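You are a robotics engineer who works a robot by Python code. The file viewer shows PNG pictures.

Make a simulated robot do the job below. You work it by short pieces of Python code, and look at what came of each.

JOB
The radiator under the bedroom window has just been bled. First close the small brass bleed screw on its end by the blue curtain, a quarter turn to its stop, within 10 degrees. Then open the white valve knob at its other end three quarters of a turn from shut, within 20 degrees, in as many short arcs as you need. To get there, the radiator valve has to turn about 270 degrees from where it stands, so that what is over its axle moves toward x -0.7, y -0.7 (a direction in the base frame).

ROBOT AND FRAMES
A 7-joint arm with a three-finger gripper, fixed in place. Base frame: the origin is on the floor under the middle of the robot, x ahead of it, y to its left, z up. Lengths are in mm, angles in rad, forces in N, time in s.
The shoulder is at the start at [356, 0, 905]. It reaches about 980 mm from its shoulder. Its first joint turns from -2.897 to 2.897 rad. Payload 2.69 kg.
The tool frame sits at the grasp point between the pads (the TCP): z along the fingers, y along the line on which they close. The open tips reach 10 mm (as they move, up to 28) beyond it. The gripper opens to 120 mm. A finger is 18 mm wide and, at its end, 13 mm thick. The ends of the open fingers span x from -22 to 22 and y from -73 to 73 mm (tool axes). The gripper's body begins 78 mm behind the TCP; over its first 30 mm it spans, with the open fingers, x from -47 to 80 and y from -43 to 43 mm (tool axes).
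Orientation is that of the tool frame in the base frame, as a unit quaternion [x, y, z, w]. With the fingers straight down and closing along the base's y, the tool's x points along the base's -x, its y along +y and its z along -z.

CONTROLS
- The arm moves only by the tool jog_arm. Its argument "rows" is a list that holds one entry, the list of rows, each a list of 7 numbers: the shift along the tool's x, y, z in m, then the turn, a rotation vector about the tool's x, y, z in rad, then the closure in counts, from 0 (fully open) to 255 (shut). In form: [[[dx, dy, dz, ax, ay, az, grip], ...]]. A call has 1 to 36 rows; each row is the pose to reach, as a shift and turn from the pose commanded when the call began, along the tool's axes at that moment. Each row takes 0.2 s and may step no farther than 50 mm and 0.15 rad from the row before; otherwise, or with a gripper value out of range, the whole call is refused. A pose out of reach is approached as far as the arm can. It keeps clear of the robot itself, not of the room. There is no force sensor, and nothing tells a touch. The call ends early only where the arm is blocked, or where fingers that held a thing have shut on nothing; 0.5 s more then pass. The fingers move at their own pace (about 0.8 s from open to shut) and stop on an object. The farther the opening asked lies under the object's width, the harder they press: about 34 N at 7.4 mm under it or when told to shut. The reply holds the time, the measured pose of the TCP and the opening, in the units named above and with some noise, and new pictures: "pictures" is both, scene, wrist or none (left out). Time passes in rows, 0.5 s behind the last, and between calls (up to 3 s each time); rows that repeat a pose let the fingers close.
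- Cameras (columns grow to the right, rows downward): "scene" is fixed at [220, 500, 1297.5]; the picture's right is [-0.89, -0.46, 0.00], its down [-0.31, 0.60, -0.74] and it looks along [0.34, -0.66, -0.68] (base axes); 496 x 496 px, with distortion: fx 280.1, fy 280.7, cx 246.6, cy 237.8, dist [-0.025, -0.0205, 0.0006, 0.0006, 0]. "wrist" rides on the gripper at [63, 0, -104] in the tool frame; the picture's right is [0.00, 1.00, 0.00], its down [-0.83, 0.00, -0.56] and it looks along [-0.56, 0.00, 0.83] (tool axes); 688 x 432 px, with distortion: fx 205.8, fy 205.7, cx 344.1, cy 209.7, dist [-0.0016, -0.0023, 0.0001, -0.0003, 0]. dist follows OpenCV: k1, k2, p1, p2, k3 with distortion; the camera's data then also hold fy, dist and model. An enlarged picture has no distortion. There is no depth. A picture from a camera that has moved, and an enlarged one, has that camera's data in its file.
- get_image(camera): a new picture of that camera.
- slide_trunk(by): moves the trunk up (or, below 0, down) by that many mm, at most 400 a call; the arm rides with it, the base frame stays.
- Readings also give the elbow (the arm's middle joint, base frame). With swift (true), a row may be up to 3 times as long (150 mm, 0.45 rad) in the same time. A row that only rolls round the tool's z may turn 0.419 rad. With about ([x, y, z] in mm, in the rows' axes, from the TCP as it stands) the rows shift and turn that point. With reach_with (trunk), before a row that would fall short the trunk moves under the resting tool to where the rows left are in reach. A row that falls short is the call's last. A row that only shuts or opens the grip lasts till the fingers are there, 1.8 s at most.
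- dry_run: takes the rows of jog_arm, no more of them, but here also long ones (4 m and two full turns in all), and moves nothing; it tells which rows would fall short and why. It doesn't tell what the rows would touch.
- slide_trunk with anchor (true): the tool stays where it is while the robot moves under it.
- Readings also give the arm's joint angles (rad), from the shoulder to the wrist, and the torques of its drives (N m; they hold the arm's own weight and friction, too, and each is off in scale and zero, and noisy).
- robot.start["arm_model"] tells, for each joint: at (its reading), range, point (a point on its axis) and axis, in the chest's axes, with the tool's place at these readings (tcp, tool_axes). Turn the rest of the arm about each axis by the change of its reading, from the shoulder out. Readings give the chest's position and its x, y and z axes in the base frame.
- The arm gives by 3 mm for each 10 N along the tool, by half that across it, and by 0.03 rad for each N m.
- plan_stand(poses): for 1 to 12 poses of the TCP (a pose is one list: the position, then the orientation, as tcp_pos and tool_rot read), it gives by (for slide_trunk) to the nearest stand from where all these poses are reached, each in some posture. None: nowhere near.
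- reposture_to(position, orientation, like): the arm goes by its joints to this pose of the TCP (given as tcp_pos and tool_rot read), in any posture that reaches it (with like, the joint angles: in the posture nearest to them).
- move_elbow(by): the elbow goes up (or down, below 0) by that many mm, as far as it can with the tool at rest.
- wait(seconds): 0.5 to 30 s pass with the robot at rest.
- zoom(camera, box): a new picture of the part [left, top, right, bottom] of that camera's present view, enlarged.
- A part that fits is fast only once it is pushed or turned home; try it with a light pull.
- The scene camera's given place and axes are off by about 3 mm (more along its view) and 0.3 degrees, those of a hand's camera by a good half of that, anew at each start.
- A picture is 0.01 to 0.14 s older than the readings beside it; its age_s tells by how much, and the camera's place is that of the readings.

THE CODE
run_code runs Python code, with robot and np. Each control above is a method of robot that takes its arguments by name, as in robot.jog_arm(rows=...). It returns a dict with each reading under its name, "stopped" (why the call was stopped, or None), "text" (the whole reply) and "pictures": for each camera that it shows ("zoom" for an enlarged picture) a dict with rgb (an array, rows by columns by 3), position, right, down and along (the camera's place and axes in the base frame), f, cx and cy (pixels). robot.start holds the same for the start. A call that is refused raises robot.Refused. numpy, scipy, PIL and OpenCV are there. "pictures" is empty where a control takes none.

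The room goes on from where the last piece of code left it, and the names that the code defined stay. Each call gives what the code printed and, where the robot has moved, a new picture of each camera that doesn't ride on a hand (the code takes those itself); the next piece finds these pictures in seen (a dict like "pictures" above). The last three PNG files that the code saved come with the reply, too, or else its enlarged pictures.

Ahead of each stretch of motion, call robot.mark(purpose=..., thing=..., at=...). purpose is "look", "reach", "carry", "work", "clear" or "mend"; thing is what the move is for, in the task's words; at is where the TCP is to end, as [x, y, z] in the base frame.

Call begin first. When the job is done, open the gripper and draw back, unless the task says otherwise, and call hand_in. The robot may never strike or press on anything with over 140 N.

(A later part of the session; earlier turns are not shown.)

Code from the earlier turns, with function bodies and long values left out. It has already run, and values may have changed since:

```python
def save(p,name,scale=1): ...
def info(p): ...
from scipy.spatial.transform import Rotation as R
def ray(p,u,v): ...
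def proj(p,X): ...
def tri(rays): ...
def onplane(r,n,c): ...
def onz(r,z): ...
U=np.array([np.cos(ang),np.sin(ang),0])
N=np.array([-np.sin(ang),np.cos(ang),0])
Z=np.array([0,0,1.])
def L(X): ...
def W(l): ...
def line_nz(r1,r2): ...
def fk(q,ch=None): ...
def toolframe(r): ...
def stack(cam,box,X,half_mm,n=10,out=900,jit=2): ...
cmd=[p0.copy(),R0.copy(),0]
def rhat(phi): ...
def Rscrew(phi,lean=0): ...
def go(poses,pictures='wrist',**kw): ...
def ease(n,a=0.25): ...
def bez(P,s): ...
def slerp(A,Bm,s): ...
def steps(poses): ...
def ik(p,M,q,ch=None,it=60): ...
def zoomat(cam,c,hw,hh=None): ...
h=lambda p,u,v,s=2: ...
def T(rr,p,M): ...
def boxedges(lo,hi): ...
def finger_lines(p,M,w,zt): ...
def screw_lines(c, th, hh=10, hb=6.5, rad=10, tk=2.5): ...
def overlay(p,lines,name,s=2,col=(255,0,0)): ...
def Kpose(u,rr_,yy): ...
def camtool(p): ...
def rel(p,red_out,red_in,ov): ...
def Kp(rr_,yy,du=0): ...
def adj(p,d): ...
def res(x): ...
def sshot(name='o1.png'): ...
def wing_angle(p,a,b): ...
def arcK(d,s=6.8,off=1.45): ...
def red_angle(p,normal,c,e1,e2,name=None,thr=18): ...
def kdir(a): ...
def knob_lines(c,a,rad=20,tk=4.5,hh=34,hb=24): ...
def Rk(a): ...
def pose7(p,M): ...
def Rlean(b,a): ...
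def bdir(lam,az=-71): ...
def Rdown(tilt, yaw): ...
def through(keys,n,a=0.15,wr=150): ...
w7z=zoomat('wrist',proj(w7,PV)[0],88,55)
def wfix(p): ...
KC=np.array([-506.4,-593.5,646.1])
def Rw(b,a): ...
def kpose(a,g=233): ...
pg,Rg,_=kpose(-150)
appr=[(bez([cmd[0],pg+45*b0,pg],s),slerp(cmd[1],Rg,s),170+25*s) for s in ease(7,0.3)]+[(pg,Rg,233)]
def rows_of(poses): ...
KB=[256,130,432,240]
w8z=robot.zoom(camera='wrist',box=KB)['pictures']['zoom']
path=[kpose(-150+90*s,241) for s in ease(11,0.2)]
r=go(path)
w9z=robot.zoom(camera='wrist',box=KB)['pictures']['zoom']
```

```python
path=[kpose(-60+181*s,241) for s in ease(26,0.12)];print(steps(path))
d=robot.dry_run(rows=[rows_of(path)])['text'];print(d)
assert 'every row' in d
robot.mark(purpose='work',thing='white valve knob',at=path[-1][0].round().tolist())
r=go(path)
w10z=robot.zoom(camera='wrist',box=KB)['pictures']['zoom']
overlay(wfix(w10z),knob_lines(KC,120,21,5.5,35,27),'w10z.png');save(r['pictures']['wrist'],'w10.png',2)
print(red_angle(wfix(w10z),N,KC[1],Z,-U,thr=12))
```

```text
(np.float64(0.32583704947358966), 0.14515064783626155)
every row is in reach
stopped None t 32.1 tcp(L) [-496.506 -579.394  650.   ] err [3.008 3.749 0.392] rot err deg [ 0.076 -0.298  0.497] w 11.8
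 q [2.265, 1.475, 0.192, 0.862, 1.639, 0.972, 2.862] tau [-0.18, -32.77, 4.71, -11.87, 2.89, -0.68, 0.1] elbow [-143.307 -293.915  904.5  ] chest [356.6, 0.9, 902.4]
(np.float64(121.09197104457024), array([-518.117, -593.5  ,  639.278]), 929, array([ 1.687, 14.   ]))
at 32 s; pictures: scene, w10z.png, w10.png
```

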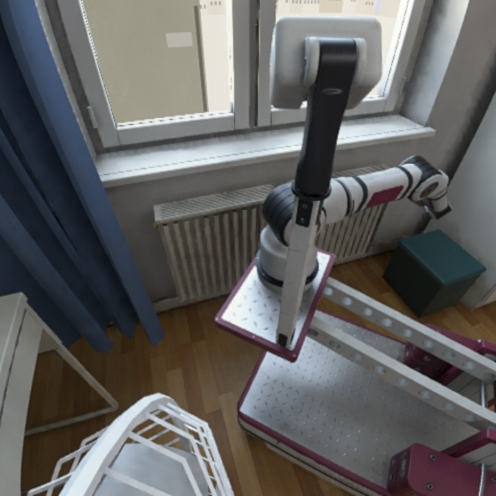

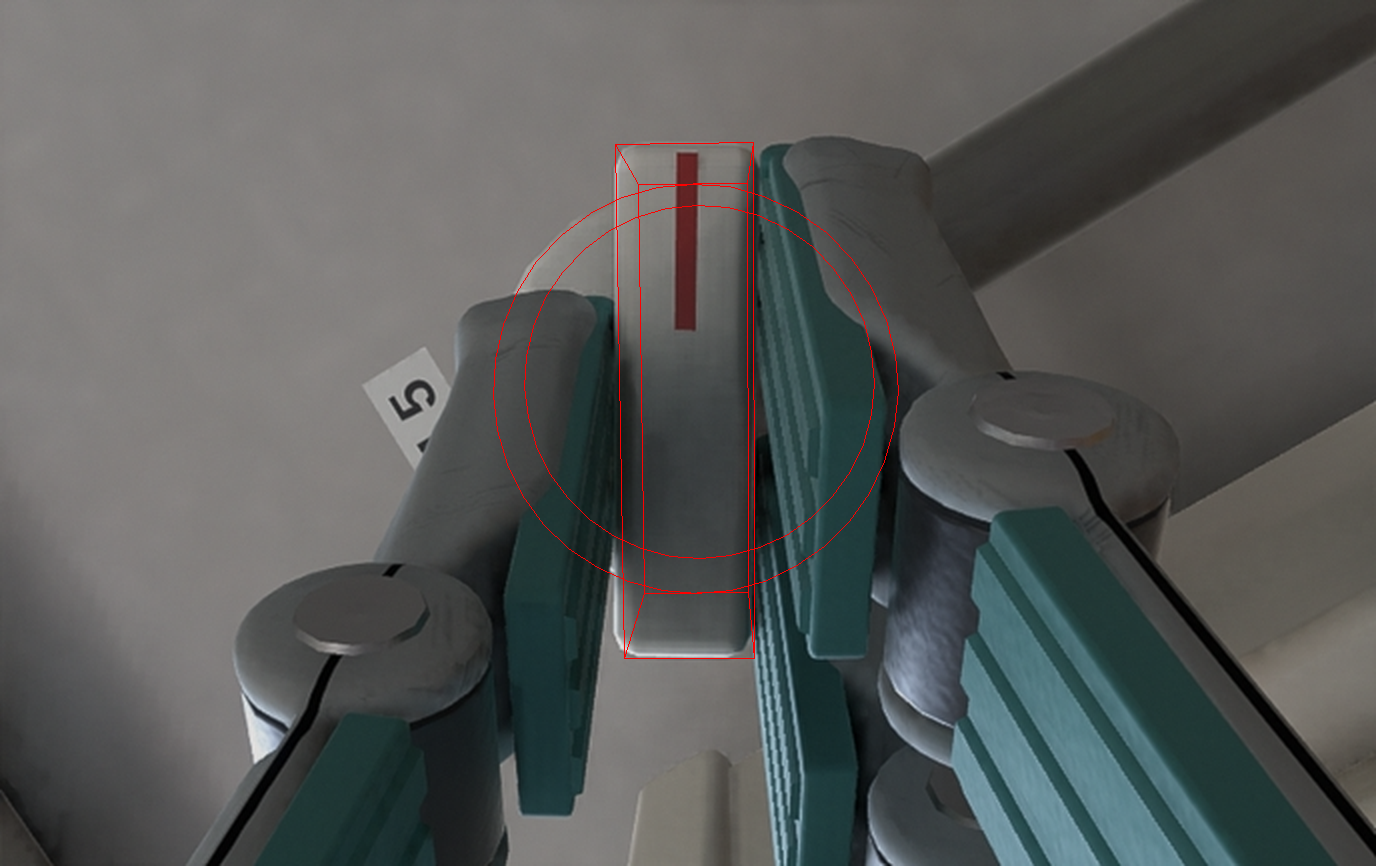

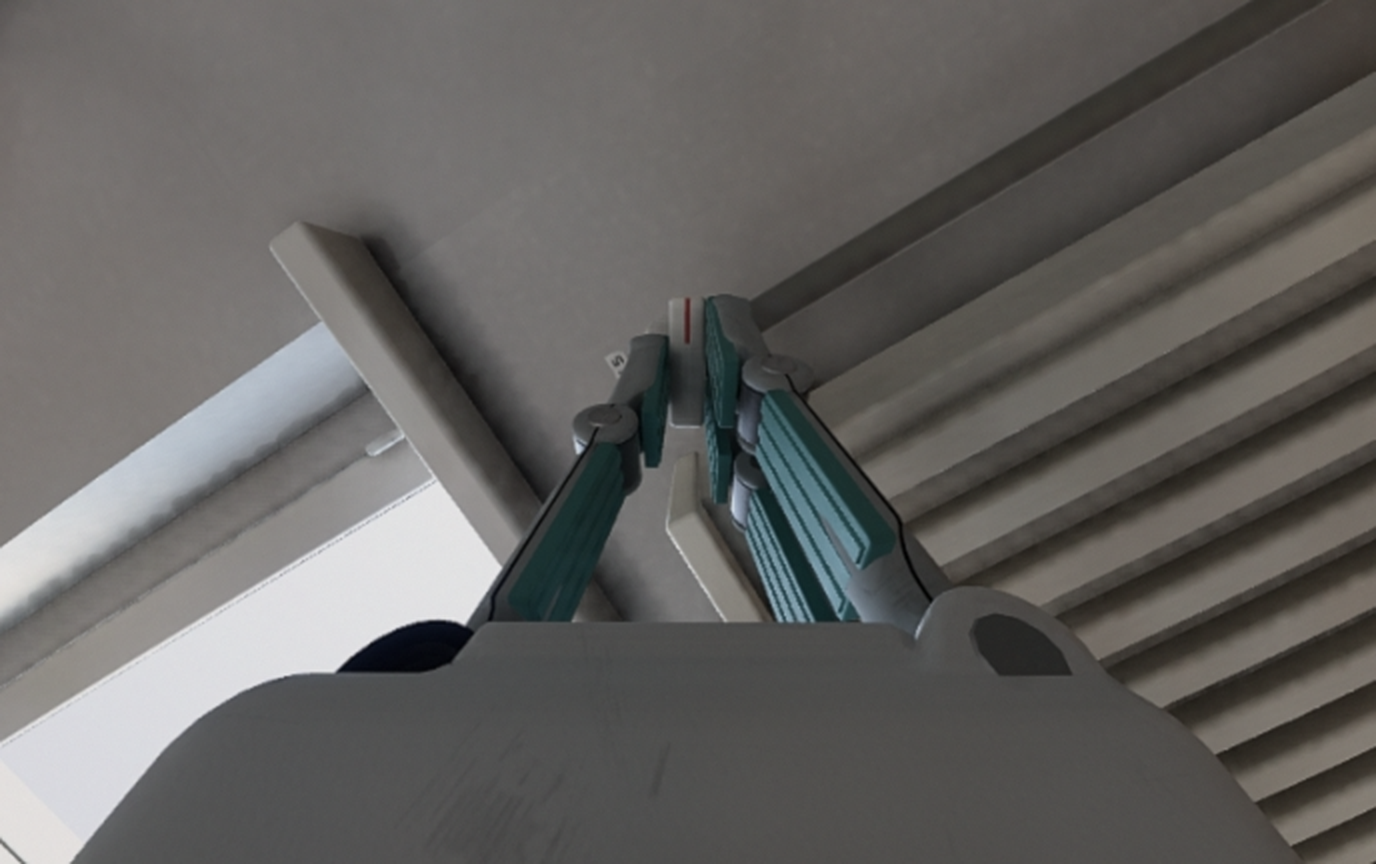

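```python
bb=-cmd[1][:,2];pE=cmd[0]+130*bb
path=[(cmd[0],cmd[1],195)]+[(cmd[0]+130*s*bb,cmd[1],195*(1-s)) for s in ease(7,0.3)]
d=robot.dry_run(rows=[rows_of(path)])['text'];print(d);assert 'every row' in d
robot.mark(purpose='clear',thing='white valve knob',at=pE.round().tolist())
r=go(path)
w11=r['pictures']['wrist'];w11z=zoomat('wrist',proj(w11,W(KC))[0],88,55);save(w11z,'w11z.png',2)
print(red_angle(wfix(w11z),N,KC[1],Z,-U,thr=12))
sf=robot.zoom(camera='scene',box=[120,185,200,265])['pictures']['zoom'];save(sf,'sf.png',1.5)
sg=robot.zoom(camera='scene',box=[0,130,250,380])['pictures']['zoom'];save(sg,'sg.png',2)
```

```text
every row is in reach
stopped None t 34.4 tcp(L) [-453.571 -462.63   675.1  ] err [-1.169  1.752  1.486] rot err deg [ 0.061 -0.035  0.144] w 120.2
 q [2.464, 1.283, 0.182, 1.253, 1.63, 1.1, 2.667] tau [0.56, -27.44, 3.86, -7.68, 0.91, 1.25, 0.19] elbow [-133.62  -213.646  978.3  ] chest [356.5, 0.6, 902.4]
(np.float64(120.4434986445459), array([-516.624, -593.5  ,  637.545]), 293, array([ 1.706, 13.794]))
at 34 s; pictures: scene, w11z.png, sf.png, sg.png
```

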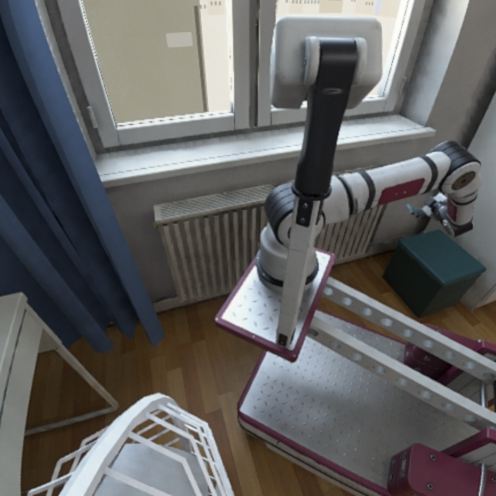

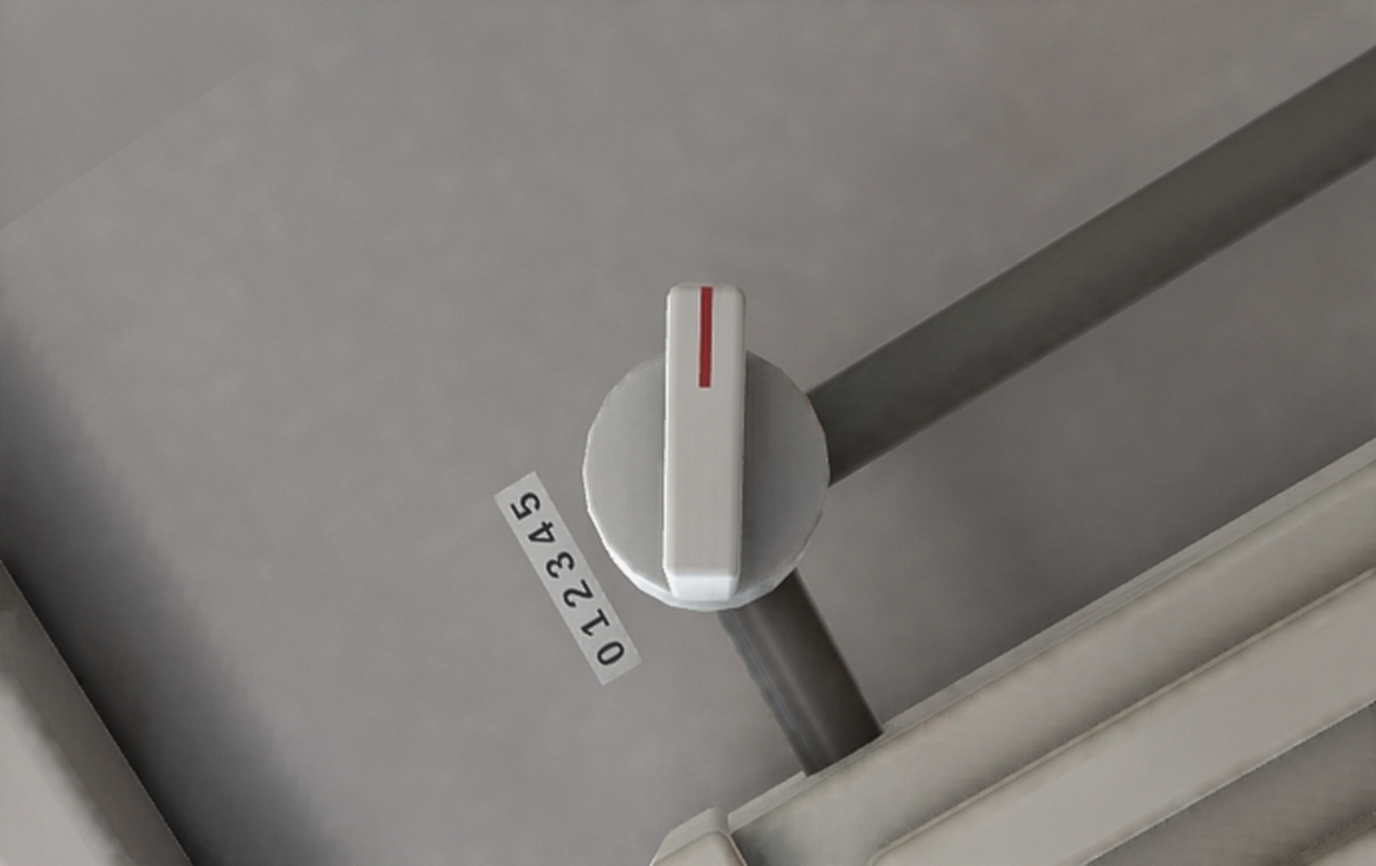

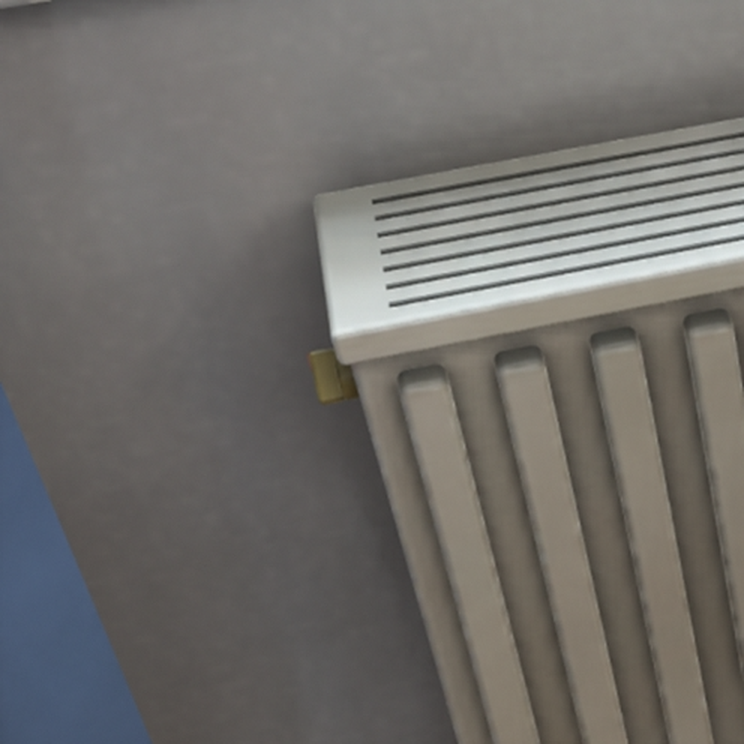

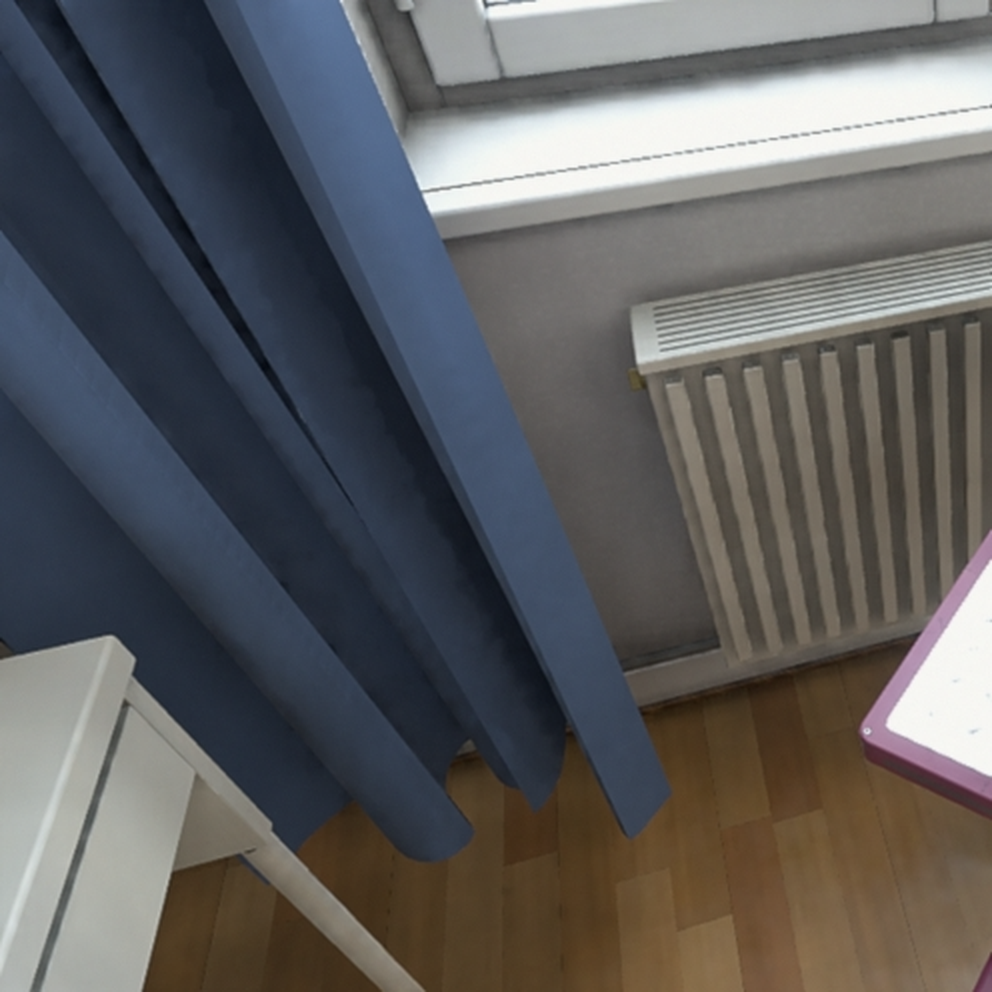

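Request:
hand_in()

```text
Handed in.
```

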